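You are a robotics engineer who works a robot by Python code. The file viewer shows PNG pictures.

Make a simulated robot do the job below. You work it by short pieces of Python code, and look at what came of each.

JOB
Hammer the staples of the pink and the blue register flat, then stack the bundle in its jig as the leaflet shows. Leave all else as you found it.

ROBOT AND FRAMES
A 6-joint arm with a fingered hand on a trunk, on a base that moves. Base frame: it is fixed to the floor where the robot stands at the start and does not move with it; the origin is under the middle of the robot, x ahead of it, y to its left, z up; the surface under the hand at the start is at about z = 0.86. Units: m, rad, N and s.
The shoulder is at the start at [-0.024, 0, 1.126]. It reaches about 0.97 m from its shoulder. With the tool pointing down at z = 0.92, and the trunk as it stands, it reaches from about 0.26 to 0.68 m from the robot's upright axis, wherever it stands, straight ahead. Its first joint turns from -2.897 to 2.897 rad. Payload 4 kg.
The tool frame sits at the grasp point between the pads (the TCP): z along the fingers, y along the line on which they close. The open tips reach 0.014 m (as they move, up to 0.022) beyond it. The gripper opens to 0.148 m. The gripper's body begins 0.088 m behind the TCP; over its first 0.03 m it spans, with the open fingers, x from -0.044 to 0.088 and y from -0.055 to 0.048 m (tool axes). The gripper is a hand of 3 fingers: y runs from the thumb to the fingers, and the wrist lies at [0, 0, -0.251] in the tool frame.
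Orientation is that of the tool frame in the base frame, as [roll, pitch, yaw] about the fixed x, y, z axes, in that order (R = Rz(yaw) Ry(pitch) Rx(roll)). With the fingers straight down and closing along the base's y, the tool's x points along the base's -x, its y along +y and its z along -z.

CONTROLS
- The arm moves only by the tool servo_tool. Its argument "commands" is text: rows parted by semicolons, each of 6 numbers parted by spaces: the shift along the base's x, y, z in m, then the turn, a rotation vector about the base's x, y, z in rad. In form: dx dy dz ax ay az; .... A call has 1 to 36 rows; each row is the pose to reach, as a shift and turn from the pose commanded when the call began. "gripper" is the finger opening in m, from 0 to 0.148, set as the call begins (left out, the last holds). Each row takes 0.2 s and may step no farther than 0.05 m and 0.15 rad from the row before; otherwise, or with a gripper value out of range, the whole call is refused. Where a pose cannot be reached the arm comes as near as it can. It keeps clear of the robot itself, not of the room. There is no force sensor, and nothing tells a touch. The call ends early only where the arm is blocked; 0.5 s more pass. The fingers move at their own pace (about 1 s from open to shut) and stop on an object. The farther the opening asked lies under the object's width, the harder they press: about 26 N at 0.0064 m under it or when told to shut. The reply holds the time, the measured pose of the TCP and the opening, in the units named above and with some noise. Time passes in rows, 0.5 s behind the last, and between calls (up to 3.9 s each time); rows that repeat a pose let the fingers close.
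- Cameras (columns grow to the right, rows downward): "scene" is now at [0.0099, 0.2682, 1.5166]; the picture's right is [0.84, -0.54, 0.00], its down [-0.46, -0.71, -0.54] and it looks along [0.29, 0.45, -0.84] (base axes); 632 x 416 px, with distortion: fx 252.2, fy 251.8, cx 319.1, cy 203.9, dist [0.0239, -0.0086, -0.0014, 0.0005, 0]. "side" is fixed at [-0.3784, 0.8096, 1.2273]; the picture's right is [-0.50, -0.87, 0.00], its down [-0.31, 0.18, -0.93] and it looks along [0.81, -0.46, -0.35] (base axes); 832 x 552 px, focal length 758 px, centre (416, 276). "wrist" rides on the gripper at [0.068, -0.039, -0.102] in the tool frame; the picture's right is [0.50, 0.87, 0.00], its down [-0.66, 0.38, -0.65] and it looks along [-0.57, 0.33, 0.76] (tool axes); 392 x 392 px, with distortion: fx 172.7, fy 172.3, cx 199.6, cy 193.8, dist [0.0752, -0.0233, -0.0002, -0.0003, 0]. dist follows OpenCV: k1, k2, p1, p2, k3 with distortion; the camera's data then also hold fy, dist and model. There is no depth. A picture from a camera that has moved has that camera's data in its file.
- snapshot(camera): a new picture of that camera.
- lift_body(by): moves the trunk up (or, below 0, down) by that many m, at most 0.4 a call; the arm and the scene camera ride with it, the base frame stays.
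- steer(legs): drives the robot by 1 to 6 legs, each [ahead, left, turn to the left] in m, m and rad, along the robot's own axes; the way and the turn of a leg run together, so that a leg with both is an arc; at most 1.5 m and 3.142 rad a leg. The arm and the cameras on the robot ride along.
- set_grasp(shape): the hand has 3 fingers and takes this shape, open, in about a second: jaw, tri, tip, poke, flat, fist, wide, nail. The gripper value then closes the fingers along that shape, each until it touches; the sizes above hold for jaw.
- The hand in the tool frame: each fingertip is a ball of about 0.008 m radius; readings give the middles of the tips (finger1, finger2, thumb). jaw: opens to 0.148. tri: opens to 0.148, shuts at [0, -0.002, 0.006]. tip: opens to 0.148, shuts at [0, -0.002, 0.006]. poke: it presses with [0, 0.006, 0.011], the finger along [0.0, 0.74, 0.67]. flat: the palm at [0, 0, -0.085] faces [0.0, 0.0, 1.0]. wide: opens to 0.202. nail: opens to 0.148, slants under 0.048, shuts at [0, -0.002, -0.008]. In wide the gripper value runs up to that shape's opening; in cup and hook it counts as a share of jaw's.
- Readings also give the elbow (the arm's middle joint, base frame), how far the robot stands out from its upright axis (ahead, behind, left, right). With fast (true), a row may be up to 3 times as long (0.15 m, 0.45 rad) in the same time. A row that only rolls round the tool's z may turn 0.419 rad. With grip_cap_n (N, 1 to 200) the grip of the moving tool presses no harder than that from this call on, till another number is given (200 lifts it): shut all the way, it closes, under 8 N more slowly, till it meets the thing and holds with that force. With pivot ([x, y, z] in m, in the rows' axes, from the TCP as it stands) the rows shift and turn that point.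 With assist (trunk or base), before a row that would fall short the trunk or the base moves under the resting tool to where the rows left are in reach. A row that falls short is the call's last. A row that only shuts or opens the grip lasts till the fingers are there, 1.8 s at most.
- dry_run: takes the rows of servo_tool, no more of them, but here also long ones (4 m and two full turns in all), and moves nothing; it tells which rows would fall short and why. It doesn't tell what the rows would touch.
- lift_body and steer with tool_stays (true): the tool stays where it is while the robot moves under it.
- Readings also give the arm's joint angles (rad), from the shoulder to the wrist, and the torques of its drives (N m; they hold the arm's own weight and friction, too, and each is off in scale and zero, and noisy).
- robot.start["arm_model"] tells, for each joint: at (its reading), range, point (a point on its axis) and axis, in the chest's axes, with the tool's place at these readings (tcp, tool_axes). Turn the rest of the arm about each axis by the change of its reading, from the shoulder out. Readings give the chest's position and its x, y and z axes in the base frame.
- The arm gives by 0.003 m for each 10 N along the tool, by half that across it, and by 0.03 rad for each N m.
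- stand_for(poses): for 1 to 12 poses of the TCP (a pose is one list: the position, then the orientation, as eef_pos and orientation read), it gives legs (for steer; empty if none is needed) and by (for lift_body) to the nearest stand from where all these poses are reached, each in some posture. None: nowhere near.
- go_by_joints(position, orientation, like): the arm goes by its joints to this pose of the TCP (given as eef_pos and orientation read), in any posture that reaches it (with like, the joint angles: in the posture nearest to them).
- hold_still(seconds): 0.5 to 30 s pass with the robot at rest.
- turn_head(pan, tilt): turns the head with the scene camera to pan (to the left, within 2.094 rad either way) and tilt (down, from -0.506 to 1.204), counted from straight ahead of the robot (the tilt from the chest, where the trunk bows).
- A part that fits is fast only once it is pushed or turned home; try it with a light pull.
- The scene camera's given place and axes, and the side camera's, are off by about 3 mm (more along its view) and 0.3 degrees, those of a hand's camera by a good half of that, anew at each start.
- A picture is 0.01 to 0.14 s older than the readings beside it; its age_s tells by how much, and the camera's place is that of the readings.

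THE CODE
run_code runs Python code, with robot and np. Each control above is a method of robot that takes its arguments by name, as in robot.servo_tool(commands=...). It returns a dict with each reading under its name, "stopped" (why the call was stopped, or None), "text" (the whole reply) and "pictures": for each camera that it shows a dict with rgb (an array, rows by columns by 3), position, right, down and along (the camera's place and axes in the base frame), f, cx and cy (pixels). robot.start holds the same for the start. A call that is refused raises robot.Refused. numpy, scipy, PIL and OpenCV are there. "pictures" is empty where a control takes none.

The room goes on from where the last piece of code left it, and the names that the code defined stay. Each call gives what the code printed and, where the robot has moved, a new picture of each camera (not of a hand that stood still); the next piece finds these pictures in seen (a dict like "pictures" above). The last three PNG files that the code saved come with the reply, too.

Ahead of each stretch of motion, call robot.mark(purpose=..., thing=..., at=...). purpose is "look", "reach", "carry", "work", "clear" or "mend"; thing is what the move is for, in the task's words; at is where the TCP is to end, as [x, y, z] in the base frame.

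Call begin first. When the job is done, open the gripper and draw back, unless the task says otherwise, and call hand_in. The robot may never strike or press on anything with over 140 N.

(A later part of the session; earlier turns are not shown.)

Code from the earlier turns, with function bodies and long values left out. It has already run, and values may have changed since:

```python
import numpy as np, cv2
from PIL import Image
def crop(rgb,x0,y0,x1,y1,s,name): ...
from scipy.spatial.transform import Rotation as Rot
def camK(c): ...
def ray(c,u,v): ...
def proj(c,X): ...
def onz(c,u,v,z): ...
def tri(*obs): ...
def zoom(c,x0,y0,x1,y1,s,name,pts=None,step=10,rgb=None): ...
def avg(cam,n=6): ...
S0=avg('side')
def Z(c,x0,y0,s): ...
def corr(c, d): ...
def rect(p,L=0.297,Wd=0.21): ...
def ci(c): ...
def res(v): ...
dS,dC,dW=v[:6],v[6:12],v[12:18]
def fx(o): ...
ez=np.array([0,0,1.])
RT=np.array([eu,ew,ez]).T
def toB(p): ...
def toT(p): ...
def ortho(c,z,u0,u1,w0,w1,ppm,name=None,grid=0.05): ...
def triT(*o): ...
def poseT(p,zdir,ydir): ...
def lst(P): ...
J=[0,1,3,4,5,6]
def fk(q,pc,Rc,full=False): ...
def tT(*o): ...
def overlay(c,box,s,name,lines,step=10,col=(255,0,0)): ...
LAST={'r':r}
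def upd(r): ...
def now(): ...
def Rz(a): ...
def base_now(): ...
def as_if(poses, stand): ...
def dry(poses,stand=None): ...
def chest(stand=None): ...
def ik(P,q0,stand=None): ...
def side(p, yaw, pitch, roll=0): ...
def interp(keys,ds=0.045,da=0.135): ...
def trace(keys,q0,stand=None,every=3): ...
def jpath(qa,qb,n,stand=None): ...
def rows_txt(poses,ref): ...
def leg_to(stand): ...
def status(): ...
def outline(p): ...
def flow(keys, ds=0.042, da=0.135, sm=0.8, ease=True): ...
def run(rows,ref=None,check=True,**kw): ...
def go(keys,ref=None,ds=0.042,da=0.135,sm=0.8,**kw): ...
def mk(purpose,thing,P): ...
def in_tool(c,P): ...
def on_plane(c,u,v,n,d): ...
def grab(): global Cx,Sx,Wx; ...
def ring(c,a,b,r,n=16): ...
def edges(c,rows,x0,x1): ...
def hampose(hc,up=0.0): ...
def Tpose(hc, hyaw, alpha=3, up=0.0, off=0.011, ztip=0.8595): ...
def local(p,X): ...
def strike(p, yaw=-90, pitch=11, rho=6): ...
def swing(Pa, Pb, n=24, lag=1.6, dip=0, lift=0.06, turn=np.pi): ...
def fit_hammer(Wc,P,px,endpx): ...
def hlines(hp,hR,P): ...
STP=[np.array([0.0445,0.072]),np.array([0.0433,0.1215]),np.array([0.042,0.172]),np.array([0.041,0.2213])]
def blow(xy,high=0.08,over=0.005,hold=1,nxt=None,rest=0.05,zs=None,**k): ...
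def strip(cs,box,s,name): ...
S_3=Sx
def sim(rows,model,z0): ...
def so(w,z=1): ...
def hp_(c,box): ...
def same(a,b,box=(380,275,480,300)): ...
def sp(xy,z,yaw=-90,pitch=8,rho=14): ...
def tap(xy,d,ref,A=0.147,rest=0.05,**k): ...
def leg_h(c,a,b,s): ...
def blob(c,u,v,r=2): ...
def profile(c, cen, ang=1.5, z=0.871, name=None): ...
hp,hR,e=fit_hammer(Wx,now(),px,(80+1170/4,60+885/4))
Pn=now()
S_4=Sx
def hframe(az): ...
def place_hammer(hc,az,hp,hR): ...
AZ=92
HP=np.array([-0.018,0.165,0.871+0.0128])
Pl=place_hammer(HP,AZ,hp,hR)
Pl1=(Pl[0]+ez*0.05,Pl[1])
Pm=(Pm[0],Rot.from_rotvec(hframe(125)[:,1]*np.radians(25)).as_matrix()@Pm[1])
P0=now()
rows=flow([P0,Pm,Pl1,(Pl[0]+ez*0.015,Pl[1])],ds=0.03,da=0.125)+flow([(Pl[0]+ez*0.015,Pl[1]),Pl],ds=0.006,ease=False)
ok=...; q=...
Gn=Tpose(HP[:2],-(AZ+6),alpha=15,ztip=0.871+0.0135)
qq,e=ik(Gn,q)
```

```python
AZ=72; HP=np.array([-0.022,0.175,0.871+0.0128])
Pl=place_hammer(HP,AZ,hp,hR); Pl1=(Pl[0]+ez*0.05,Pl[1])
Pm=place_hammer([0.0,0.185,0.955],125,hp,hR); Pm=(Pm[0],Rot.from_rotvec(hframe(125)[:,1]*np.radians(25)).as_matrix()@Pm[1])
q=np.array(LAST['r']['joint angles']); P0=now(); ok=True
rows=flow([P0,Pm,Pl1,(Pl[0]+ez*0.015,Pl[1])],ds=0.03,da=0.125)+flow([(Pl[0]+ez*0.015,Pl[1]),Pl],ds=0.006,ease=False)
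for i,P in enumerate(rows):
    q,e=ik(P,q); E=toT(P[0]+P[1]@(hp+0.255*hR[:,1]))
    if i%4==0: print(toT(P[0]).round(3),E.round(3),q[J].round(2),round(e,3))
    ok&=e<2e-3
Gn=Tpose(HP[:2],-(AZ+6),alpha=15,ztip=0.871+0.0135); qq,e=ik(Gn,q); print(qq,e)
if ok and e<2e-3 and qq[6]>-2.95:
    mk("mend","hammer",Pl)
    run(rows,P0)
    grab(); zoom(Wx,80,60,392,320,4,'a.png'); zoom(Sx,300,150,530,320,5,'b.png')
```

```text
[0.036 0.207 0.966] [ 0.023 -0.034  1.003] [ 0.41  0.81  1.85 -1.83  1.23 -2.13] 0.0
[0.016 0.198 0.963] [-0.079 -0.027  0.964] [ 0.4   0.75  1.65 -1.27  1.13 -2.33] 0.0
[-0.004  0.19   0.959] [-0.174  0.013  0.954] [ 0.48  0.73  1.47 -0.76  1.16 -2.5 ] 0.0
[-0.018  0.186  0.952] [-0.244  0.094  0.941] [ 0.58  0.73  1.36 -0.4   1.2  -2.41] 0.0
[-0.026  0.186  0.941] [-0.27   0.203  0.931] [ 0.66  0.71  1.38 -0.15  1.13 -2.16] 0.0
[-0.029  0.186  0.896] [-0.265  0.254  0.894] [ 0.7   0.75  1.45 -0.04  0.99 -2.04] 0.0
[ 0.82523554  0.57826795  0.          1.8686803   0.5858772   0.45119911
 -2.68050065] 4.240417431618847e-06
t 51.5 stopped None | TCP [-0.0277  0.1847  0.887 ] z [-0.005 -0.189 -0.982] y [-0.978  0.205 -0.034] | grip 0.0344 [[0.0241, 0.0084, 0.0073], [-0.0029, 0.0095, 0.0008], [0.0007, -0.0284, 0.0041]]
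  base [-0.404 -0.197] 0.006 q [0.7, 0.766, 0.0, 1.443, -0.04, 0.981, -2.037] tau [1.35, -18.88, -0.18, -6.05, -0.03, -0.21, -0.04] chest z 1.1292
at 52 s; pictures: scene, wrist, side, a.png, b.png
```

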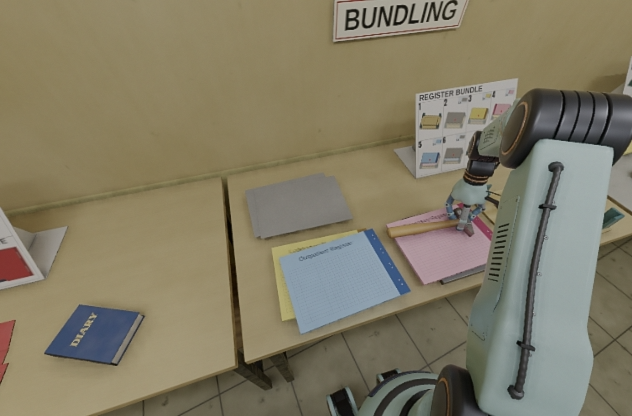

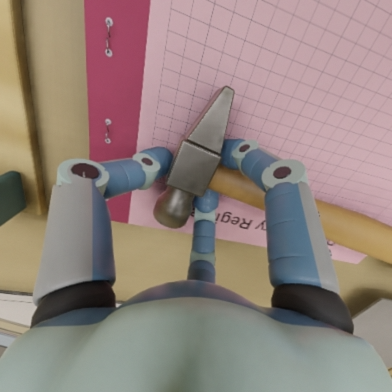

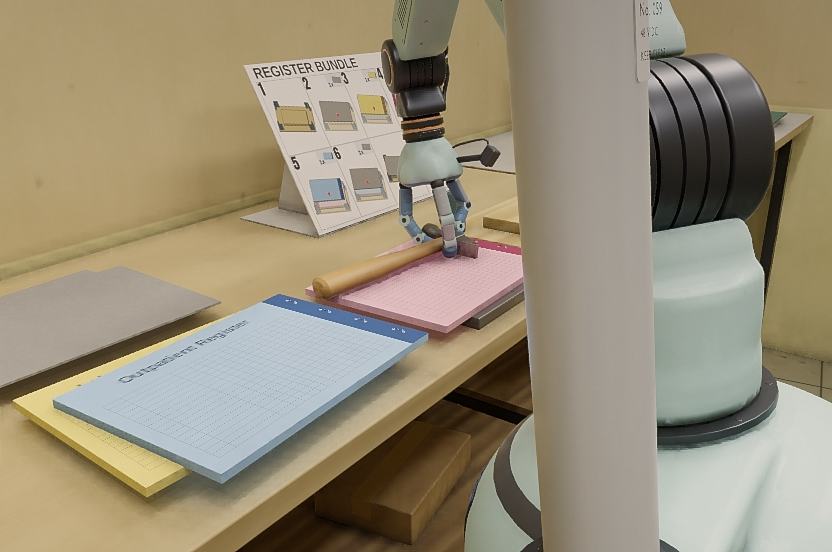

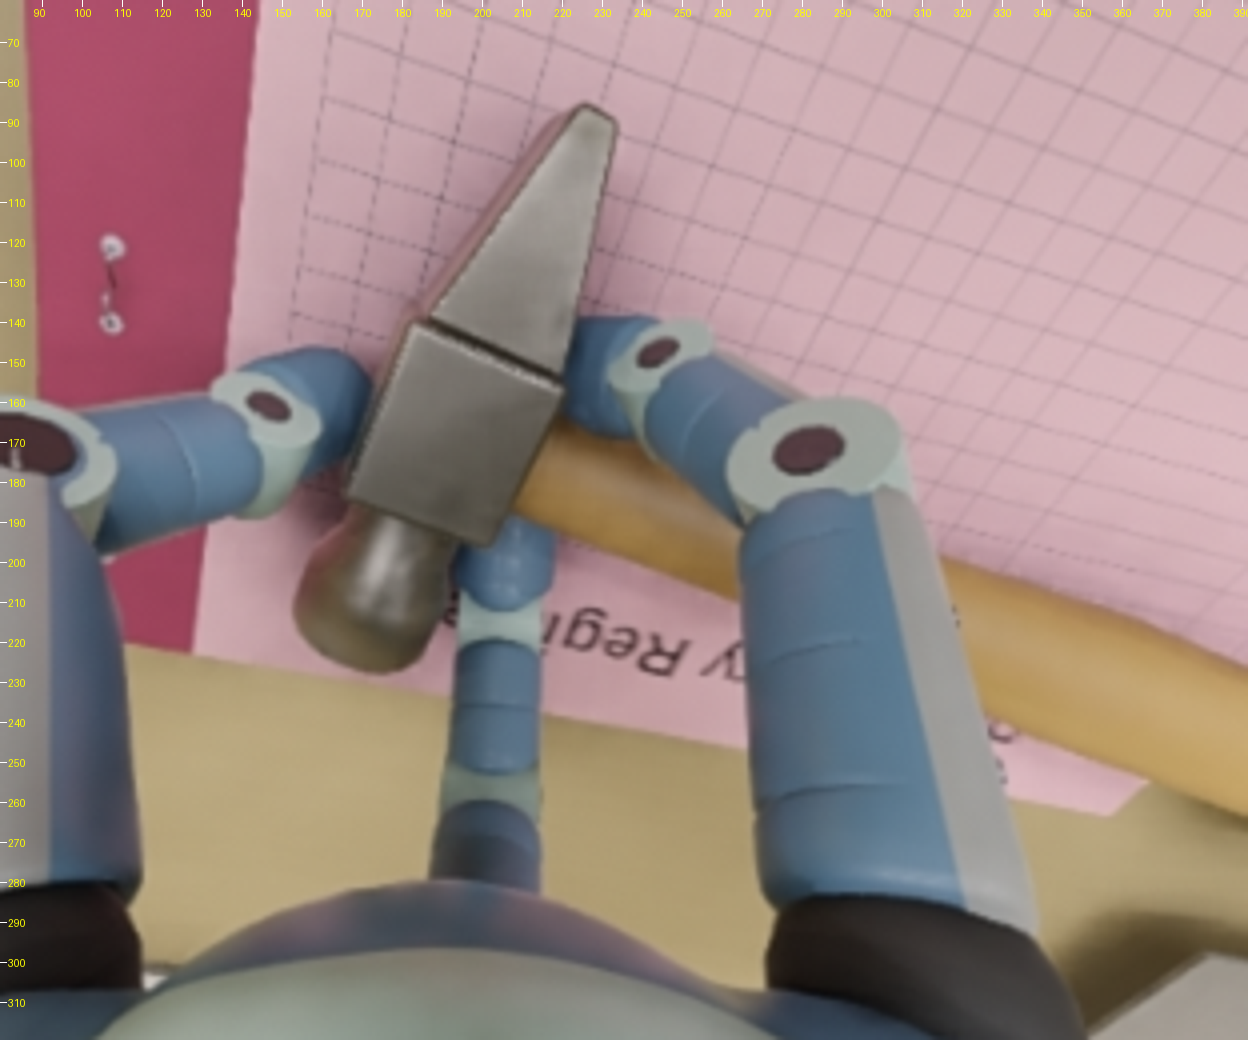

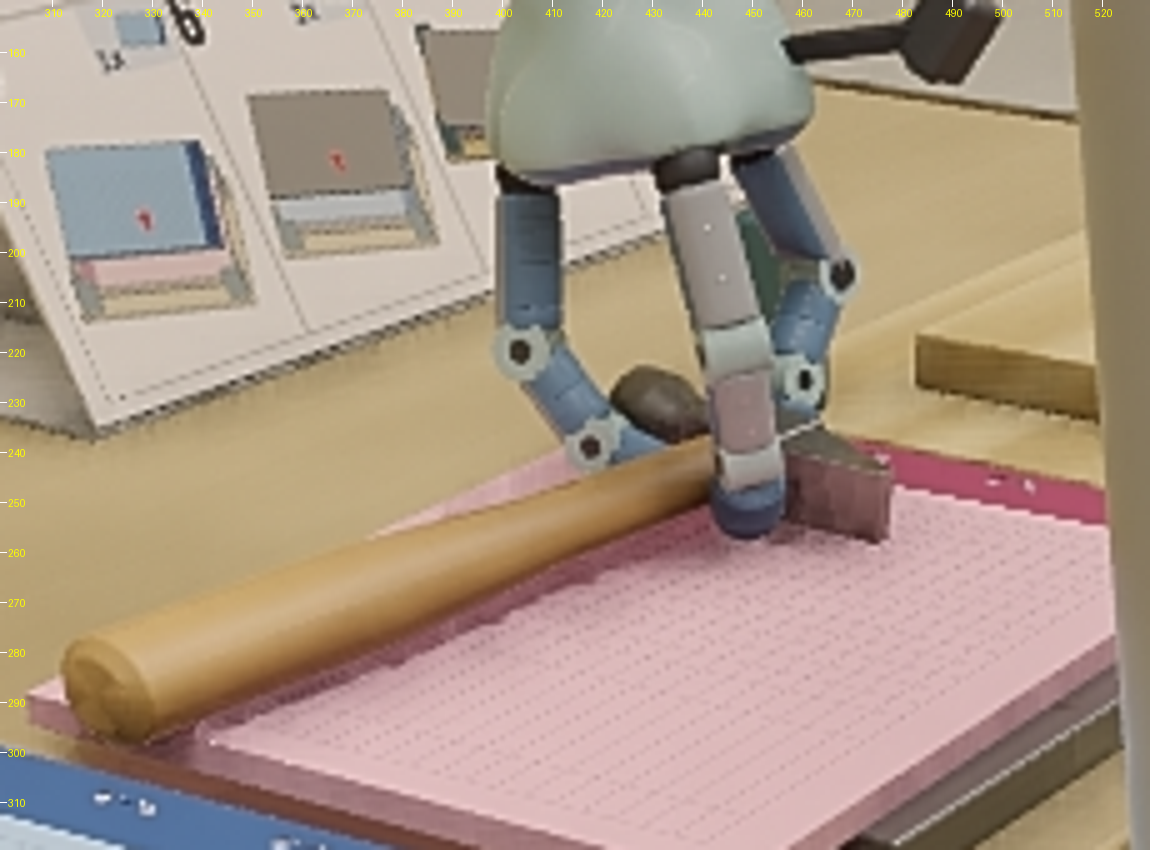

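```python
W_5=corr(avg('wrist',16),dW)
a=Image.fromarray(W_5['rgb'][110:150,92:124]).resize((32*20,40*20),Image.BICUBIC); b=Image.fromarray(W_5['rgb'][10:66,88:132]).resize((44*14,56*14),Image.BICUBIC)
im=Image.new('RGB',(1260,800)); im.paste(a,(0,0)); im.paste(b,(640,0)); im.save('a.png')
print(toT(W_5['position']))
a,m=profile(W_5,STP[3]+[0.001,0]); b,m2=profile(W_5,STP[2]+[0.001,0]); print(m,m2)
Image.fromarray(np.concatenate([a,b],0)).resize((1320,660)).save('b.png')
```

```text
[-0.00434669  0.13225585  1.00371552]
[0.0419 0.2196] [0.0413 0.1733]
at 52 s; pictures: a.png, b.png
```

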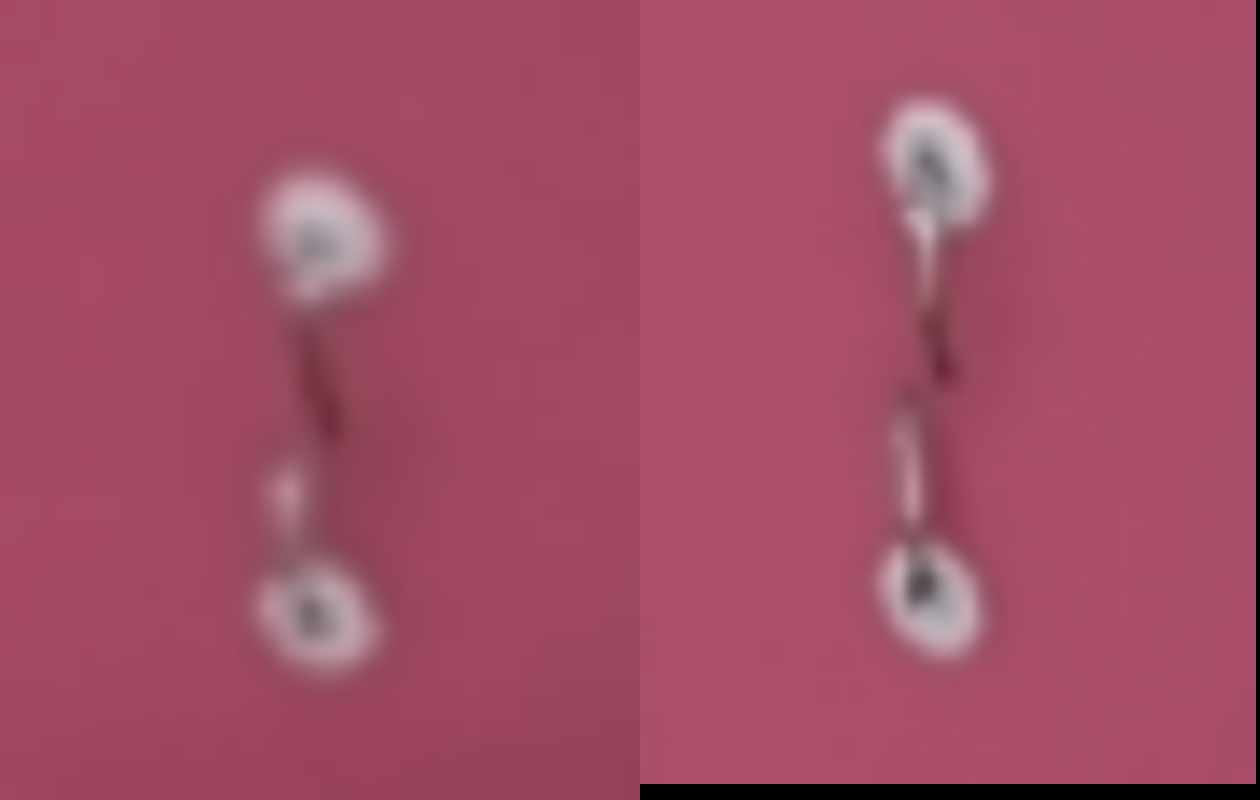

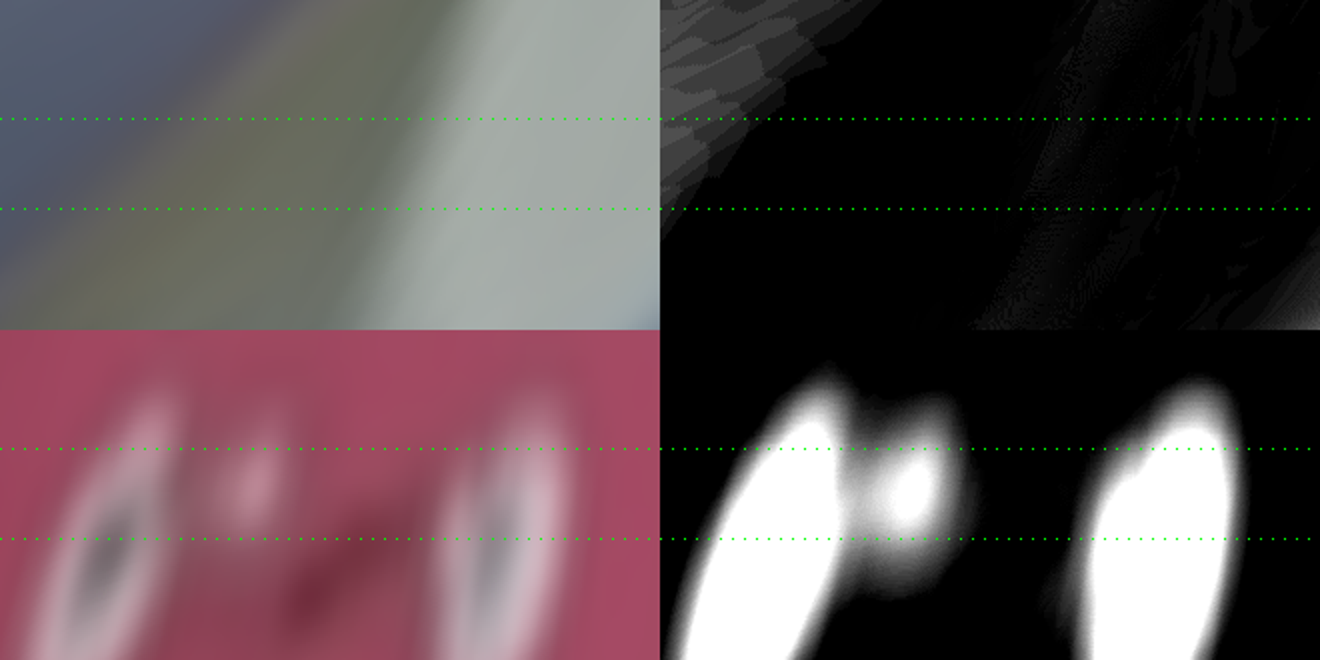

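```python
P0=now()
U=(P0[0]+ez*0.002+P0[1][:,0]*0.004,P0[1]); U2=(P0[0]+ez*0.006+P0[1][:,0]*0.009,P0[1])
run([P0,U,U2],P0,gripper=0.056)
Gn=Tpose(HP[:2]+[0.0,-0.003],-(AZ+6),alpha=15,ztip=0.871+0.0135,up=0.035)
go([(U2[0]+ez*0.025,U2[1]),Gn],ref=U2,ds=0.02,sm=0.5)
grab()
ortho(Wx,0.894,-0.11,0.06,0.11,0.27,6000,'a.png',grid=0.01); zoom(Sx,300,150,530,320,5,'b.png')
```

```text
t 53.2 stopped None | TCP [-0.0297  0.1755  0.8963] z [-0.002 -0.173 -0.985] y [-0.979  0.202 -0.033] | grip 0.0597 [[0.0304, 0.0181, 0.0064], [-0.0391, 0.0193, 0.0061], [0.0004, -0.0357, 0.0062]]
  base [-0.404 -0.197] 0.006 q [0.71, 0.728, 0.0, 1.492, -0.03, 0.955, -2.054] tau [0.61, -14.89, -0.07, -4.42, 0.49, -0.8, -0.02] chest z 1.1299
t 55.6 stopped None | TCP [-0.0344  0.1749  0.9224] z [ 0.056  0.254 -0.966] y [-0.977  0.211 -0.002] | grip 0.0561 [[0.0304, 0.0181, 0.0064], [-0.0315, 0.0178, 0.0059], [0.0004, -0.0357, 0.0062]]
  base [-0.404 -0.197] 0.006 q [0.833, 0.515, 0.0, 1.871, 0.525, 0.503, -2.618] tau [2.54, -17.34, -0.09, -5.81, 0.01, -0.14, -0.01] chest z 1.1298
at 56 s; pictures: scene, wrist, side, a.png, b.png
```

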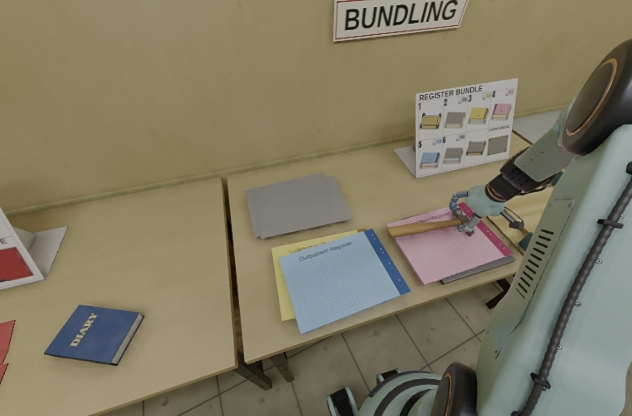

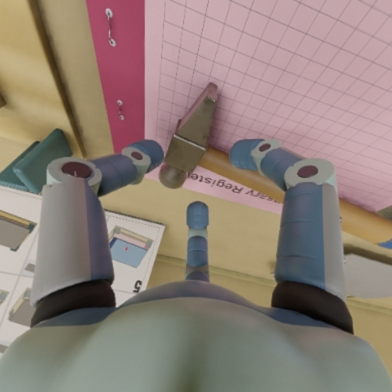

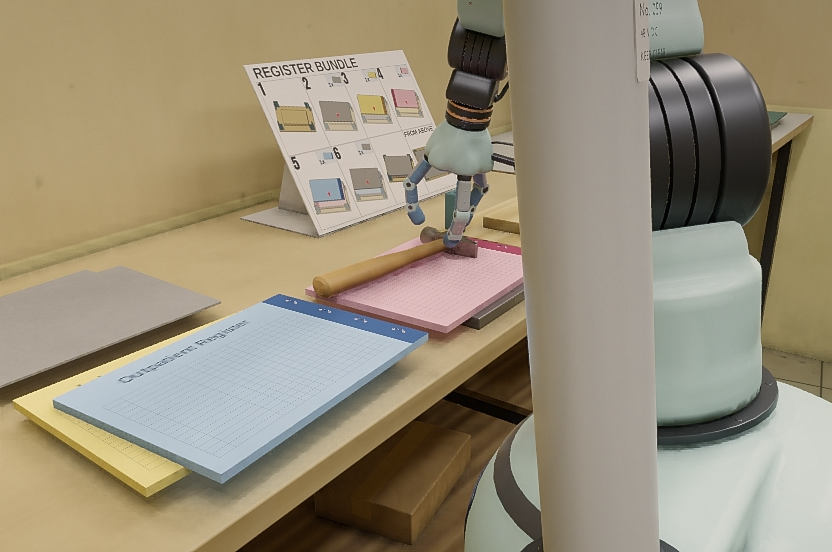

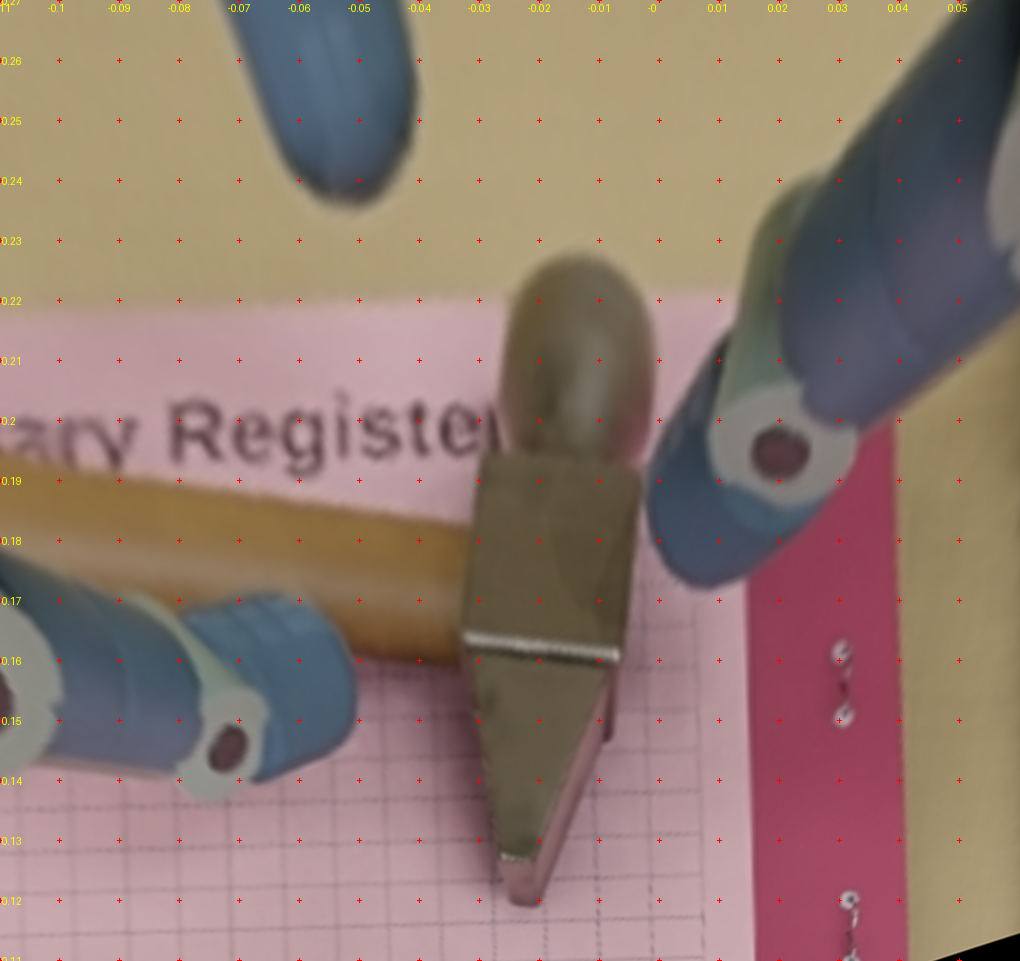

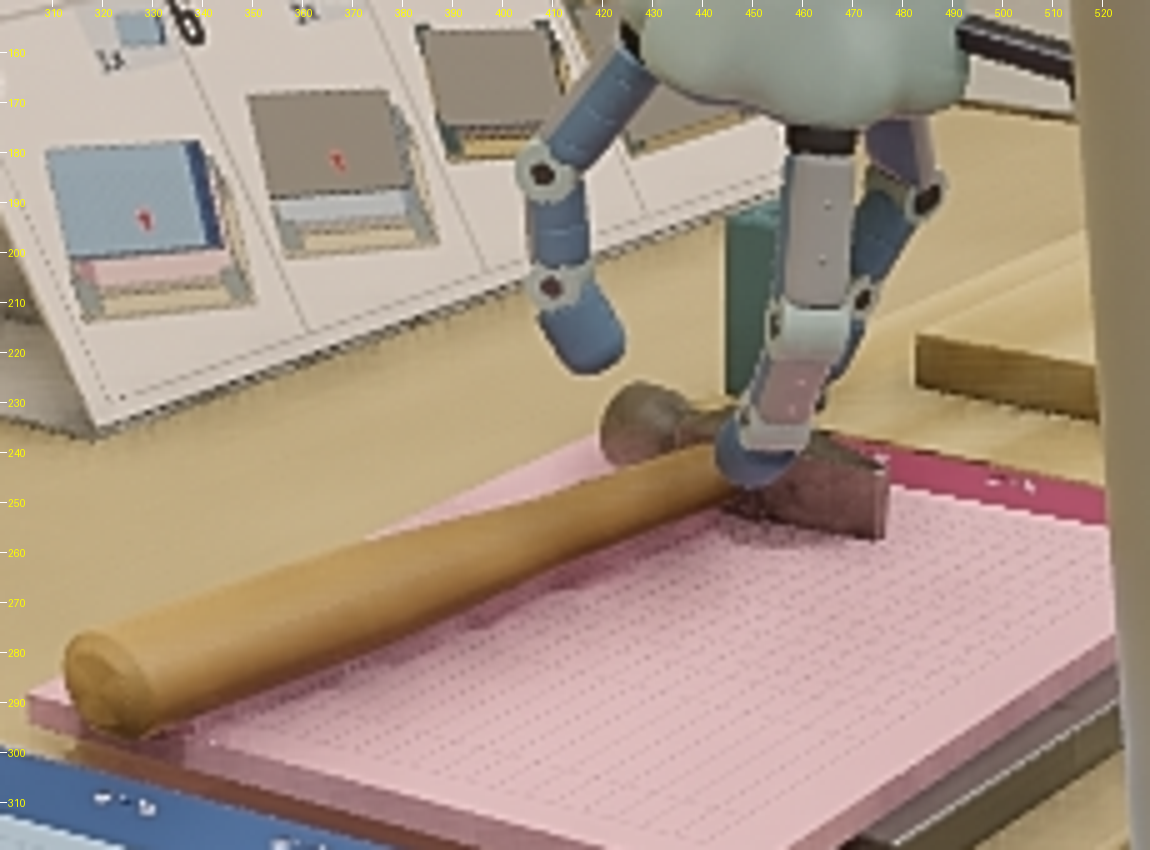

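```python
HH2=np.array([-0.0179,0.1785]); HY2=-83.0
def T2(z,up=0): return Tpose(HH2+[0,-0.001],HY2+1,alpha=12,ztip=z,up=up)
Ga=T2(0.8878); Gb=T2(0.8848)
print(ik(Gb,LAST['r']['joint angles']))
mk("mend","hammer",Gb)
go([T2(0.8878,0.018),Ga],ds=0.012,gripper=0.054)
run([Ga,T2(0.8865),Gb,Gb],ref=Ga,gripper=0.0)
grab(); Wg2=Wx; Pg2=now()
zoom(Wx,80,60,392,320,4,'a.png'); zoom(Sx,380,170,530,300,8,'b.png')
```

```text
(array([ 0.81756323,  0.60263994,  0.        ,  1.80346226,  0.46238623,
        0.52335654, -2.62250013]), np.float64(2.223826894476768e-07))
t 56.8 stopped None | TCP [-0.0278  0.1765  0.8956] z [ 0.025  0.21  -0.977] y [-0.99   0.138  0.004] | grip 0.0538 [[0.0295, 0.0172, 0.0045], [-0.0296, 0.0171, 0.0056], [-0.0003, -0.0345, 0.006]]
  base [-0.404 -0.197] 0.006 q [0.827, 0.595, 0.0, 1.803, 0.469, 0.536, -2.637] tau [1.67, -15.86, -0.12, -6.08, -0.04, -0.27, -0.02] chest z 1.1292
t 58.7 stopped None | TCP [-0.0271  0.1755  0.8928] z [ 0.025  0.213 -0.977] y [-0.99   0.138  0.004] | grip 0.0345 [[0.0166, 0.0097, 0.005], [-0.0151, 0.0102, 0.0049], [0.0005, -0.028, 0.0042]]
  base [-0.404 -0.197] 0.006 q [0.826, 0.599, 0.0, 1.805, 0.476, 0.527, -2.642] tau [1.29, -16.48, -0.15, -6.02, 0.2, -0.28, -0.03] chest z 1.1292
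at 59 s; pictures: scene, wrist, side, a.png, b.png
```

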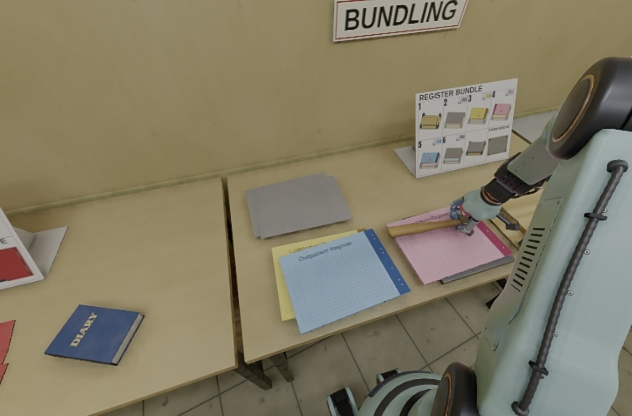

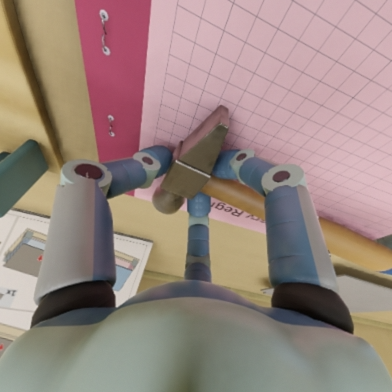

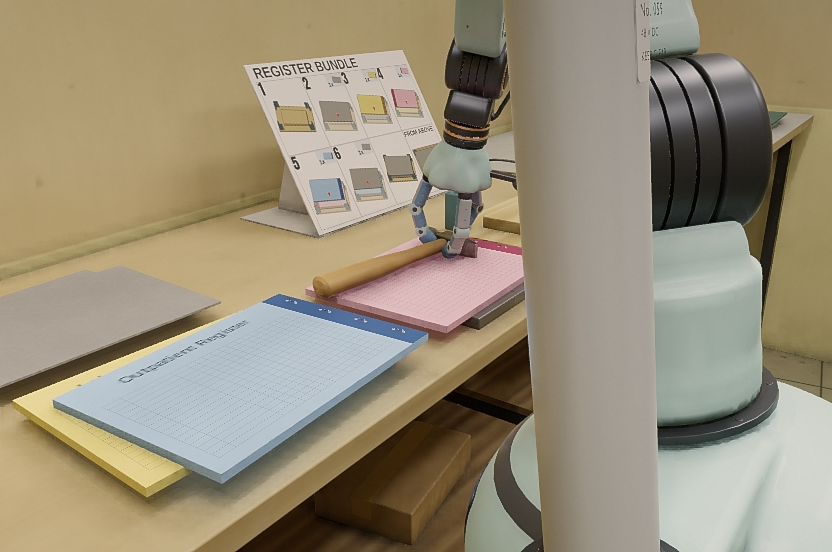

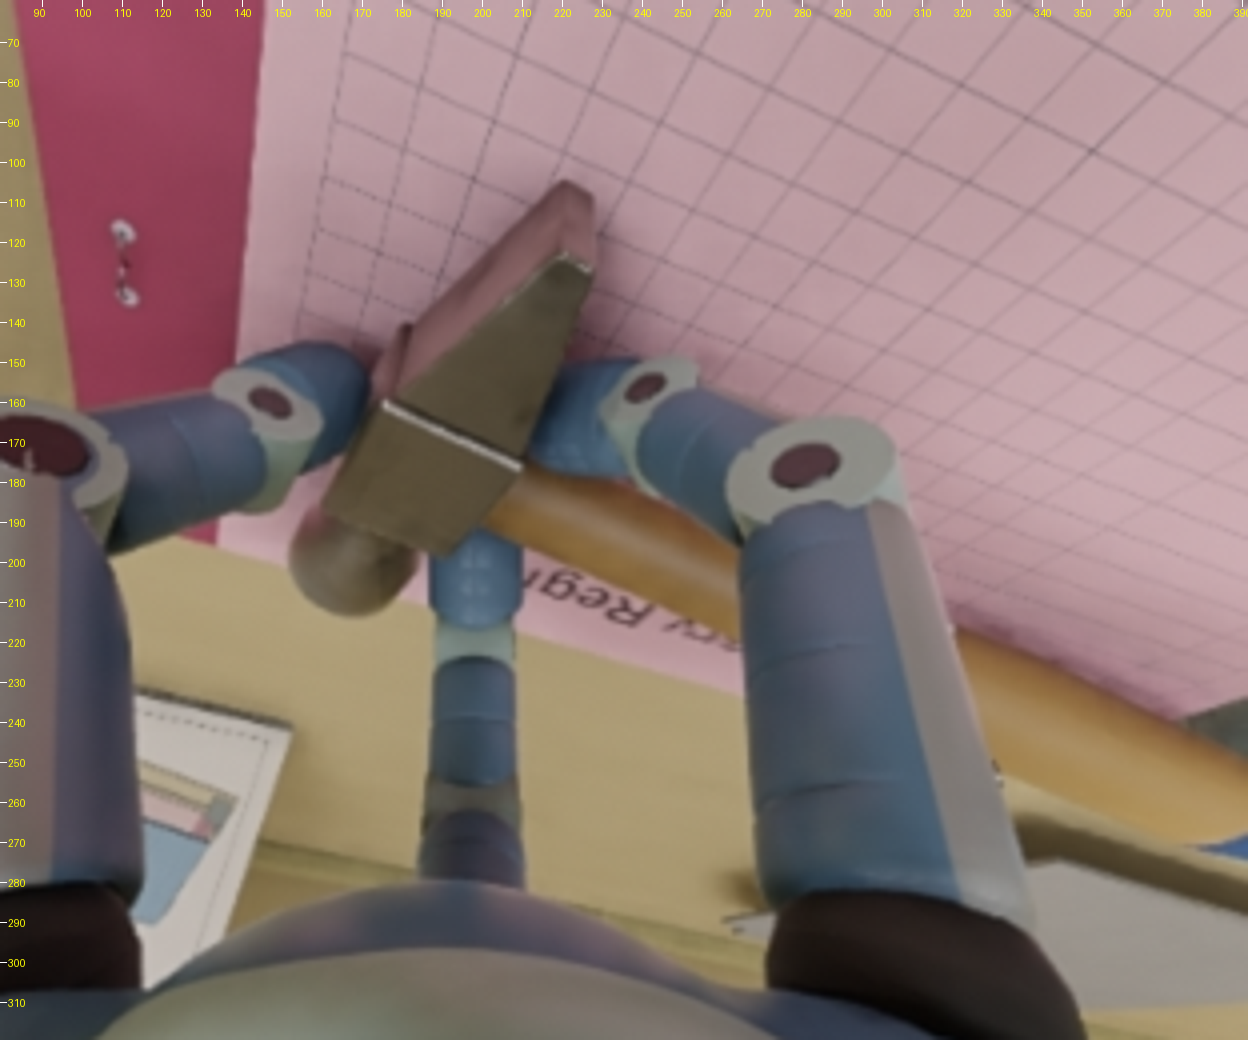

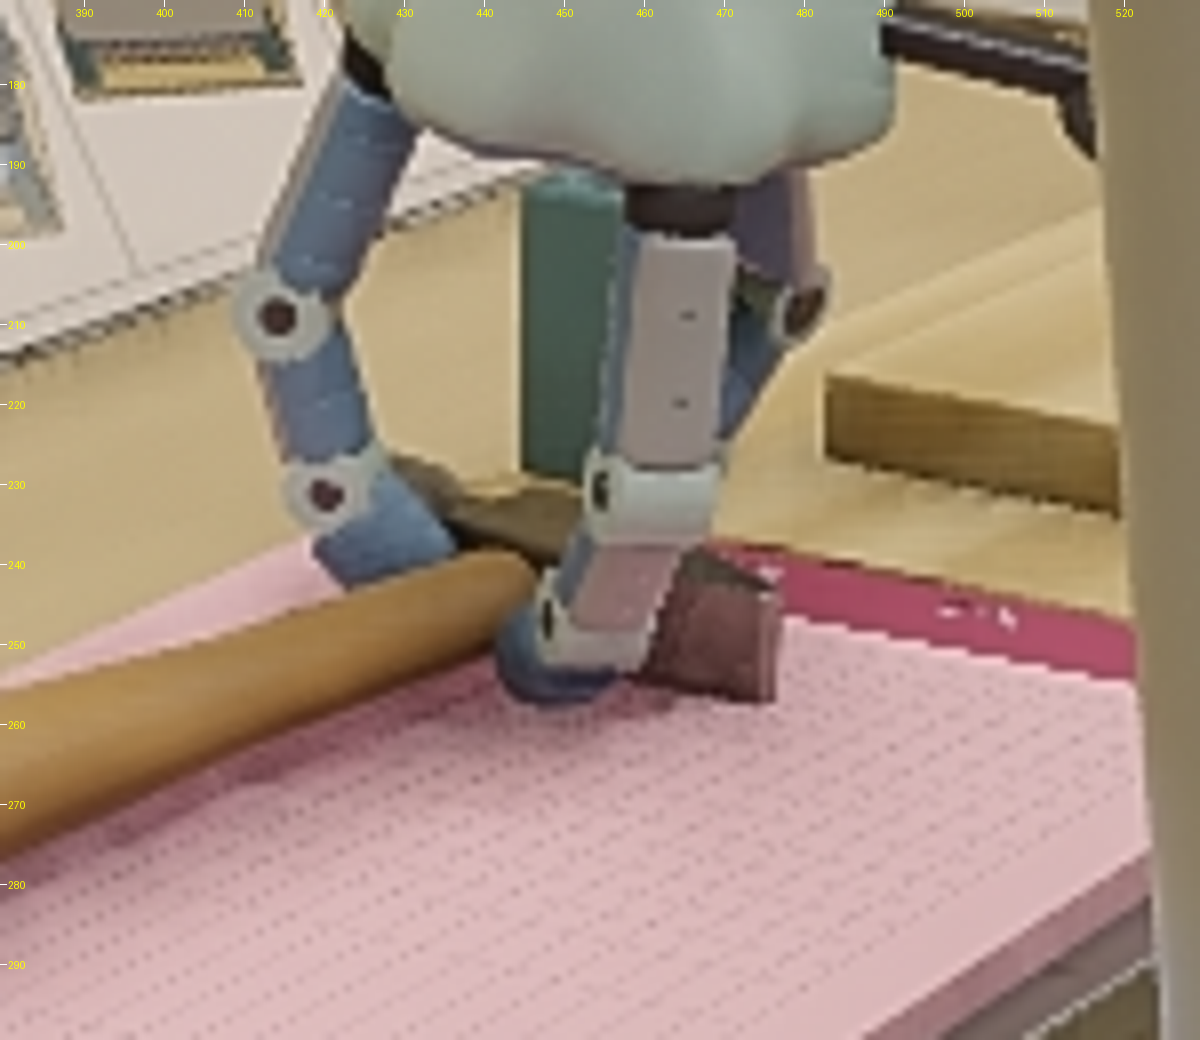

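```python
mk("carry","hammer",sp(STP[3],0.93))
go([T2(0.8848,0.008),T2(0.8848,0.025)],ref=Gb,ds=0.008,sm=0)
grab(); zoom(Wx,80,60,392,320,4,'a.png'); zoom(Sx,300,150,530,320,5,'b.png')
```

```text
t 60.2 stopped None | TCP [-0.0281  0.177   0.9153] z [ 0.029  0.211 -0.977] y [-0.991  0.137  0.001] | grip 0.0345 [[0.0166, 0.0097, 0.005], [-0.0151, 0.0102, 0.0049], [0.0005, -0.028, 0.0042]]
  base [-0.404 -0.197] 0.006 q [0.827, 0.552, 0.0, 1.805, 0.438, 0.565, -2.602] tau [2.59, -19.85, -0.38, -7.16, 0.34, -0.16, -0.02] chest z 1.129
at 60 s; pictures: scene, wrist, side, a.png, b.png
```

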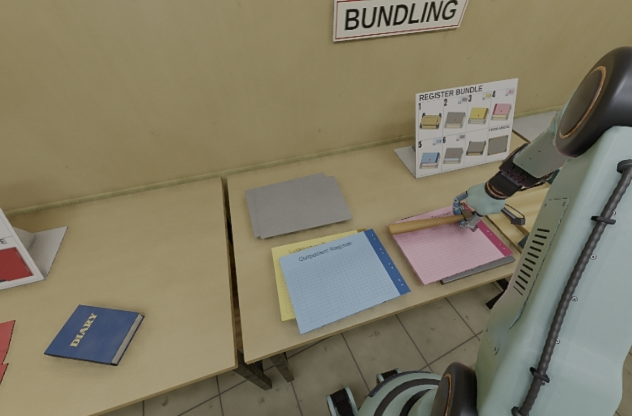

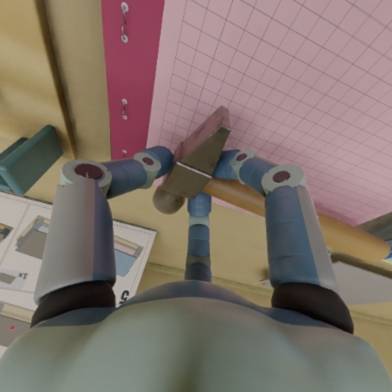

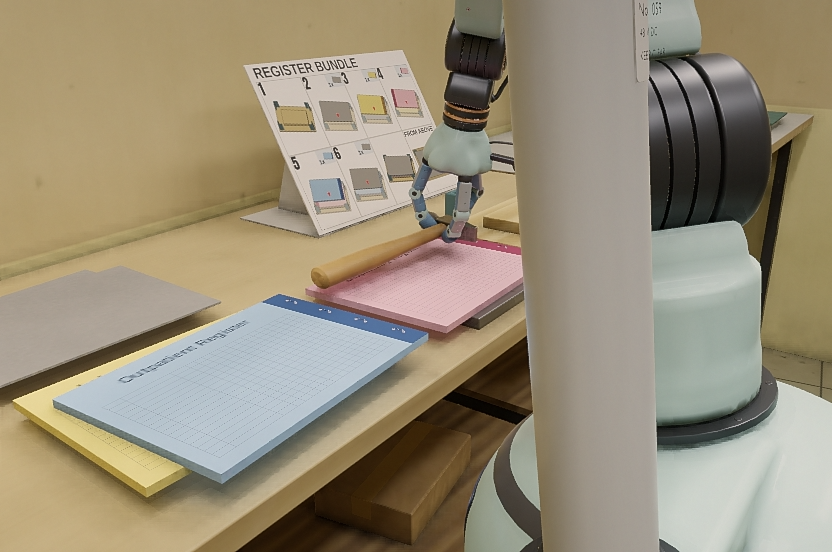

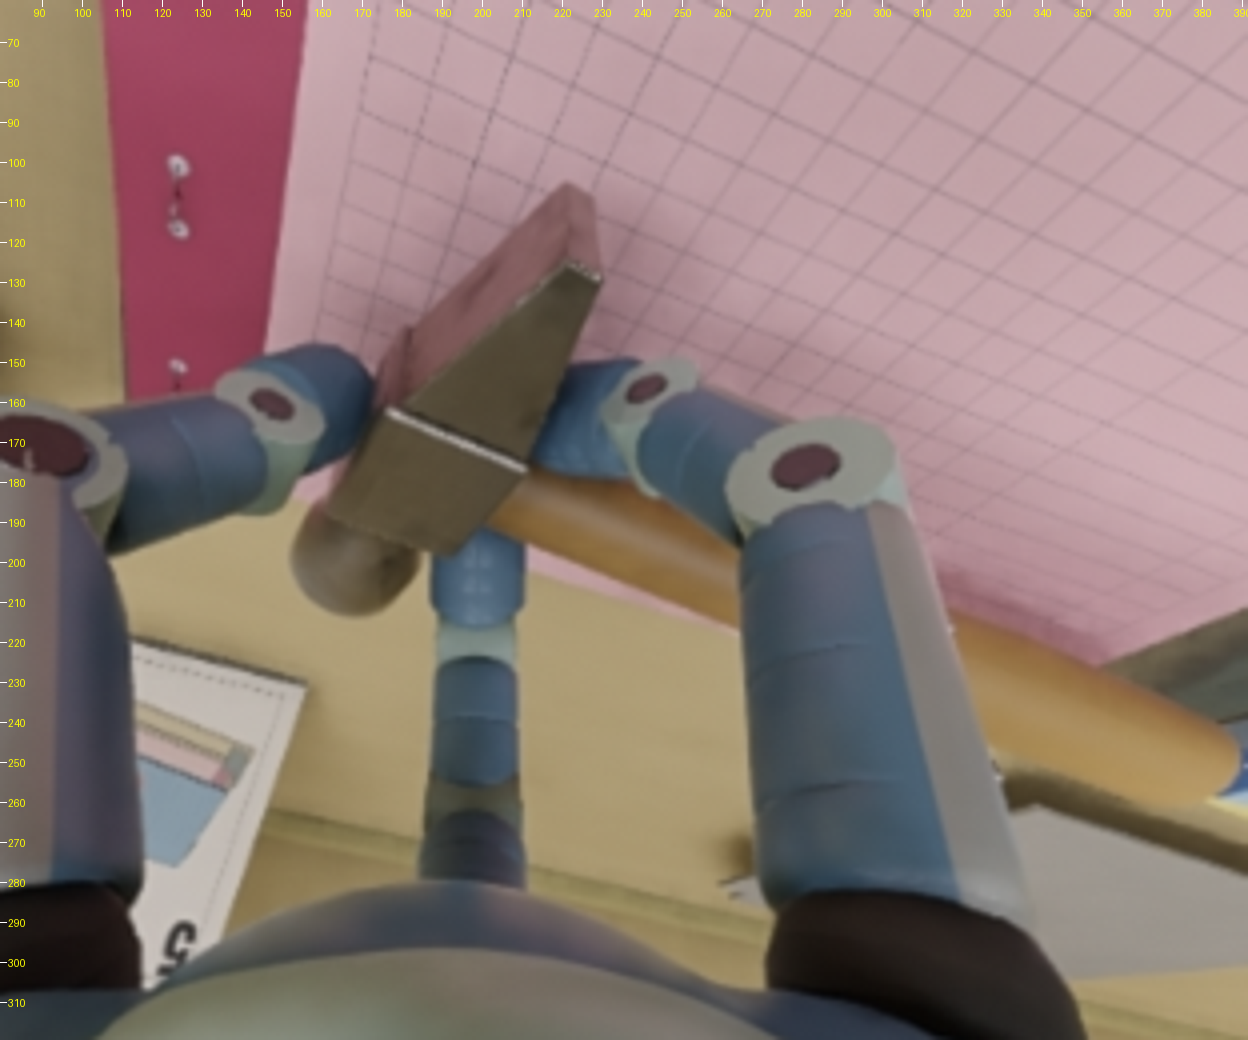

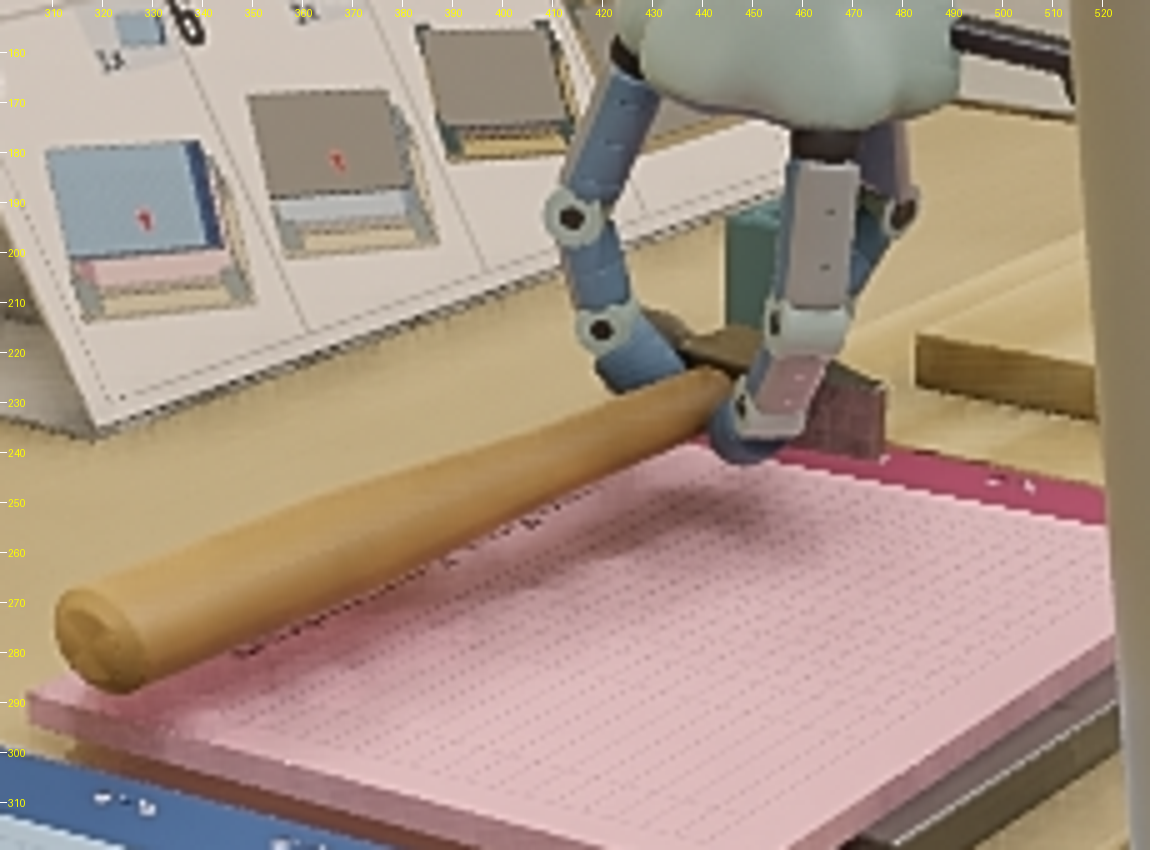

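```python
hp=Pg2[1].T@(toB([-0.0179,0.178,0.8837])-Pg2[0]); hR=Pg2[1].T@hframe(83.5)
hR=Rot.from_rotvec([np.radians(3),0,0]).as_matrix()@hR; print(hp,hR.T.round(3))
def hworld(az,roll,rho=0):
    F=hframe(az); F=Rot.from_rotvec(F[:,1]*np.radians(roll)).as_matrix()@F
    ax=np.cross(F[:,1],ez); return Rot.from_rotvec(ax/np.linalg.norm(ax)*np.radians(rho)).as_matrix()@F
FL=0.046
def sp(xy,z,az=182,tau=5,rho=5):
    F=hworld(az,90-tau,rho); R=F@hR.T
    return toB([xy[0]-0.001,xy[1]-0.0005,z])-R@(hp+FL*hR[:,0]),R
def via(hc,az,roll,rho=0):
    R=hworld(az,roll,rho)@hR.T; return toB(hc)-R@hp,R
K=sp(STP[3],0.915); print(RT.T@K[1]@hR[:,0],(RT.T@K[1]).T.round(2),'knuckle',toT(K[0]+K[1]@np.array([-0.0555,0.021,-0.035])))
P0=now(); q=np.array(LAST['r']['joint angles'])
rows=flow([P0,via([-0.015,0.185,0.945],90,3),via([0.005,0.2,0.965],125,35),K],ds=0.03,da=0.125); ok=True
for i,P in enumerate(rows):
    q,e=ik(P,q); E=toT(P[0]+P[1]@(hp+0.255*hR[:,1])); ok&=(e<2e-3 and q[6]>-2.95)
    if i%3==0 or i==len(rows)-1: print(toT(P[0]).round(3),E.round(3),q[J].round(2),round(e,3))
if ok:
    mk("carry","hammer",K); run(rows,P0)
    grab(); zoom(Wx,80,60,392,320,4,'a.png'); overlay(Sx,(400,130,530,260),9,'b.png',hlines(hp,hR,now()))
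```

```text
[-0.00167896 -0.00886015  0.0096443 ] [[-0.976  0.013  0.215]
 [ 0.025  0.998  0.051]
 [-0.214  0.056 -0.975]]
[-0.08407253 -0.08981289 -0.99240388] [[ 0.3   0.07  0.95]
 [-0.02 -1.    0.08]
 [ 0.95 -0.04 -0.29]] knuckle [-0.01536289  0.19344671  0.92484637]
[-0.026  0.179  0.931] [-0.271  0.199  0.912] [ 0.83  0.55  1.75  0.39  0.66 -2.61] 0.0
[-0.016  0.187  0.962] [-0.257  0.136  0.942] [ 0.77  0.6   1.51  0.09  0.97 -2.57] 0.0
[-0.007  0.194  0.971] [-0.224  0.078  0.953] [ 0.67  0.68  1.34 -0.18  1.16 -2.61] 0.0
[0.002 0.2   0.974] [-0.174  0.029  0.953] [ 0.57  0.71  1.34 -0.47  1.17 -2.62] 0.0
[0.013 0.205 0.971] [-0.108 -0.008  0.945] [ 0.49  0.7   1.49 -0.83  1.07 -2.51] 0.0
[0.023 0.211 0.969] [-0.033 -0.029  0.953] [ 0.43  0.7   1.65 -1.24  1.03 -2.32] 0.0
[0.033 0.216 0.966] [ 0.042 -0.031  0.978] [ 0.41  0.74  1.81 -1.69  1.08 -2.12] 0.0
[0.035 0.217 0.966] [ 0.053 -0.029  0.983] [ 0.41  0.75  1.83 -1.75  1.1  -2.09] 0.0
t 64.6 stopped None | TCP [0.035  0.2157 0.9658] z [ 0.954 -0.042 -0.298] y [-0.021 -0.997  0.073] | grip 0.0341 [[0.0139, 0.0108, 0.0053], [-0.0174, 0.0089, 0.0055], [0.0005, -0.028, 0.0042]]
  base [-0.404 -0.197] 0.006 q [0.414, 0.75, 0.0, 1.833, -1.752, 1.096, -2.087] tau [1.42, -20.61, 0.09, -5.85, -0.9, 1.83, -0.21] chest z 1.129
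at 65 s; pictures: scene, wrist, side, a.png, b.png
```

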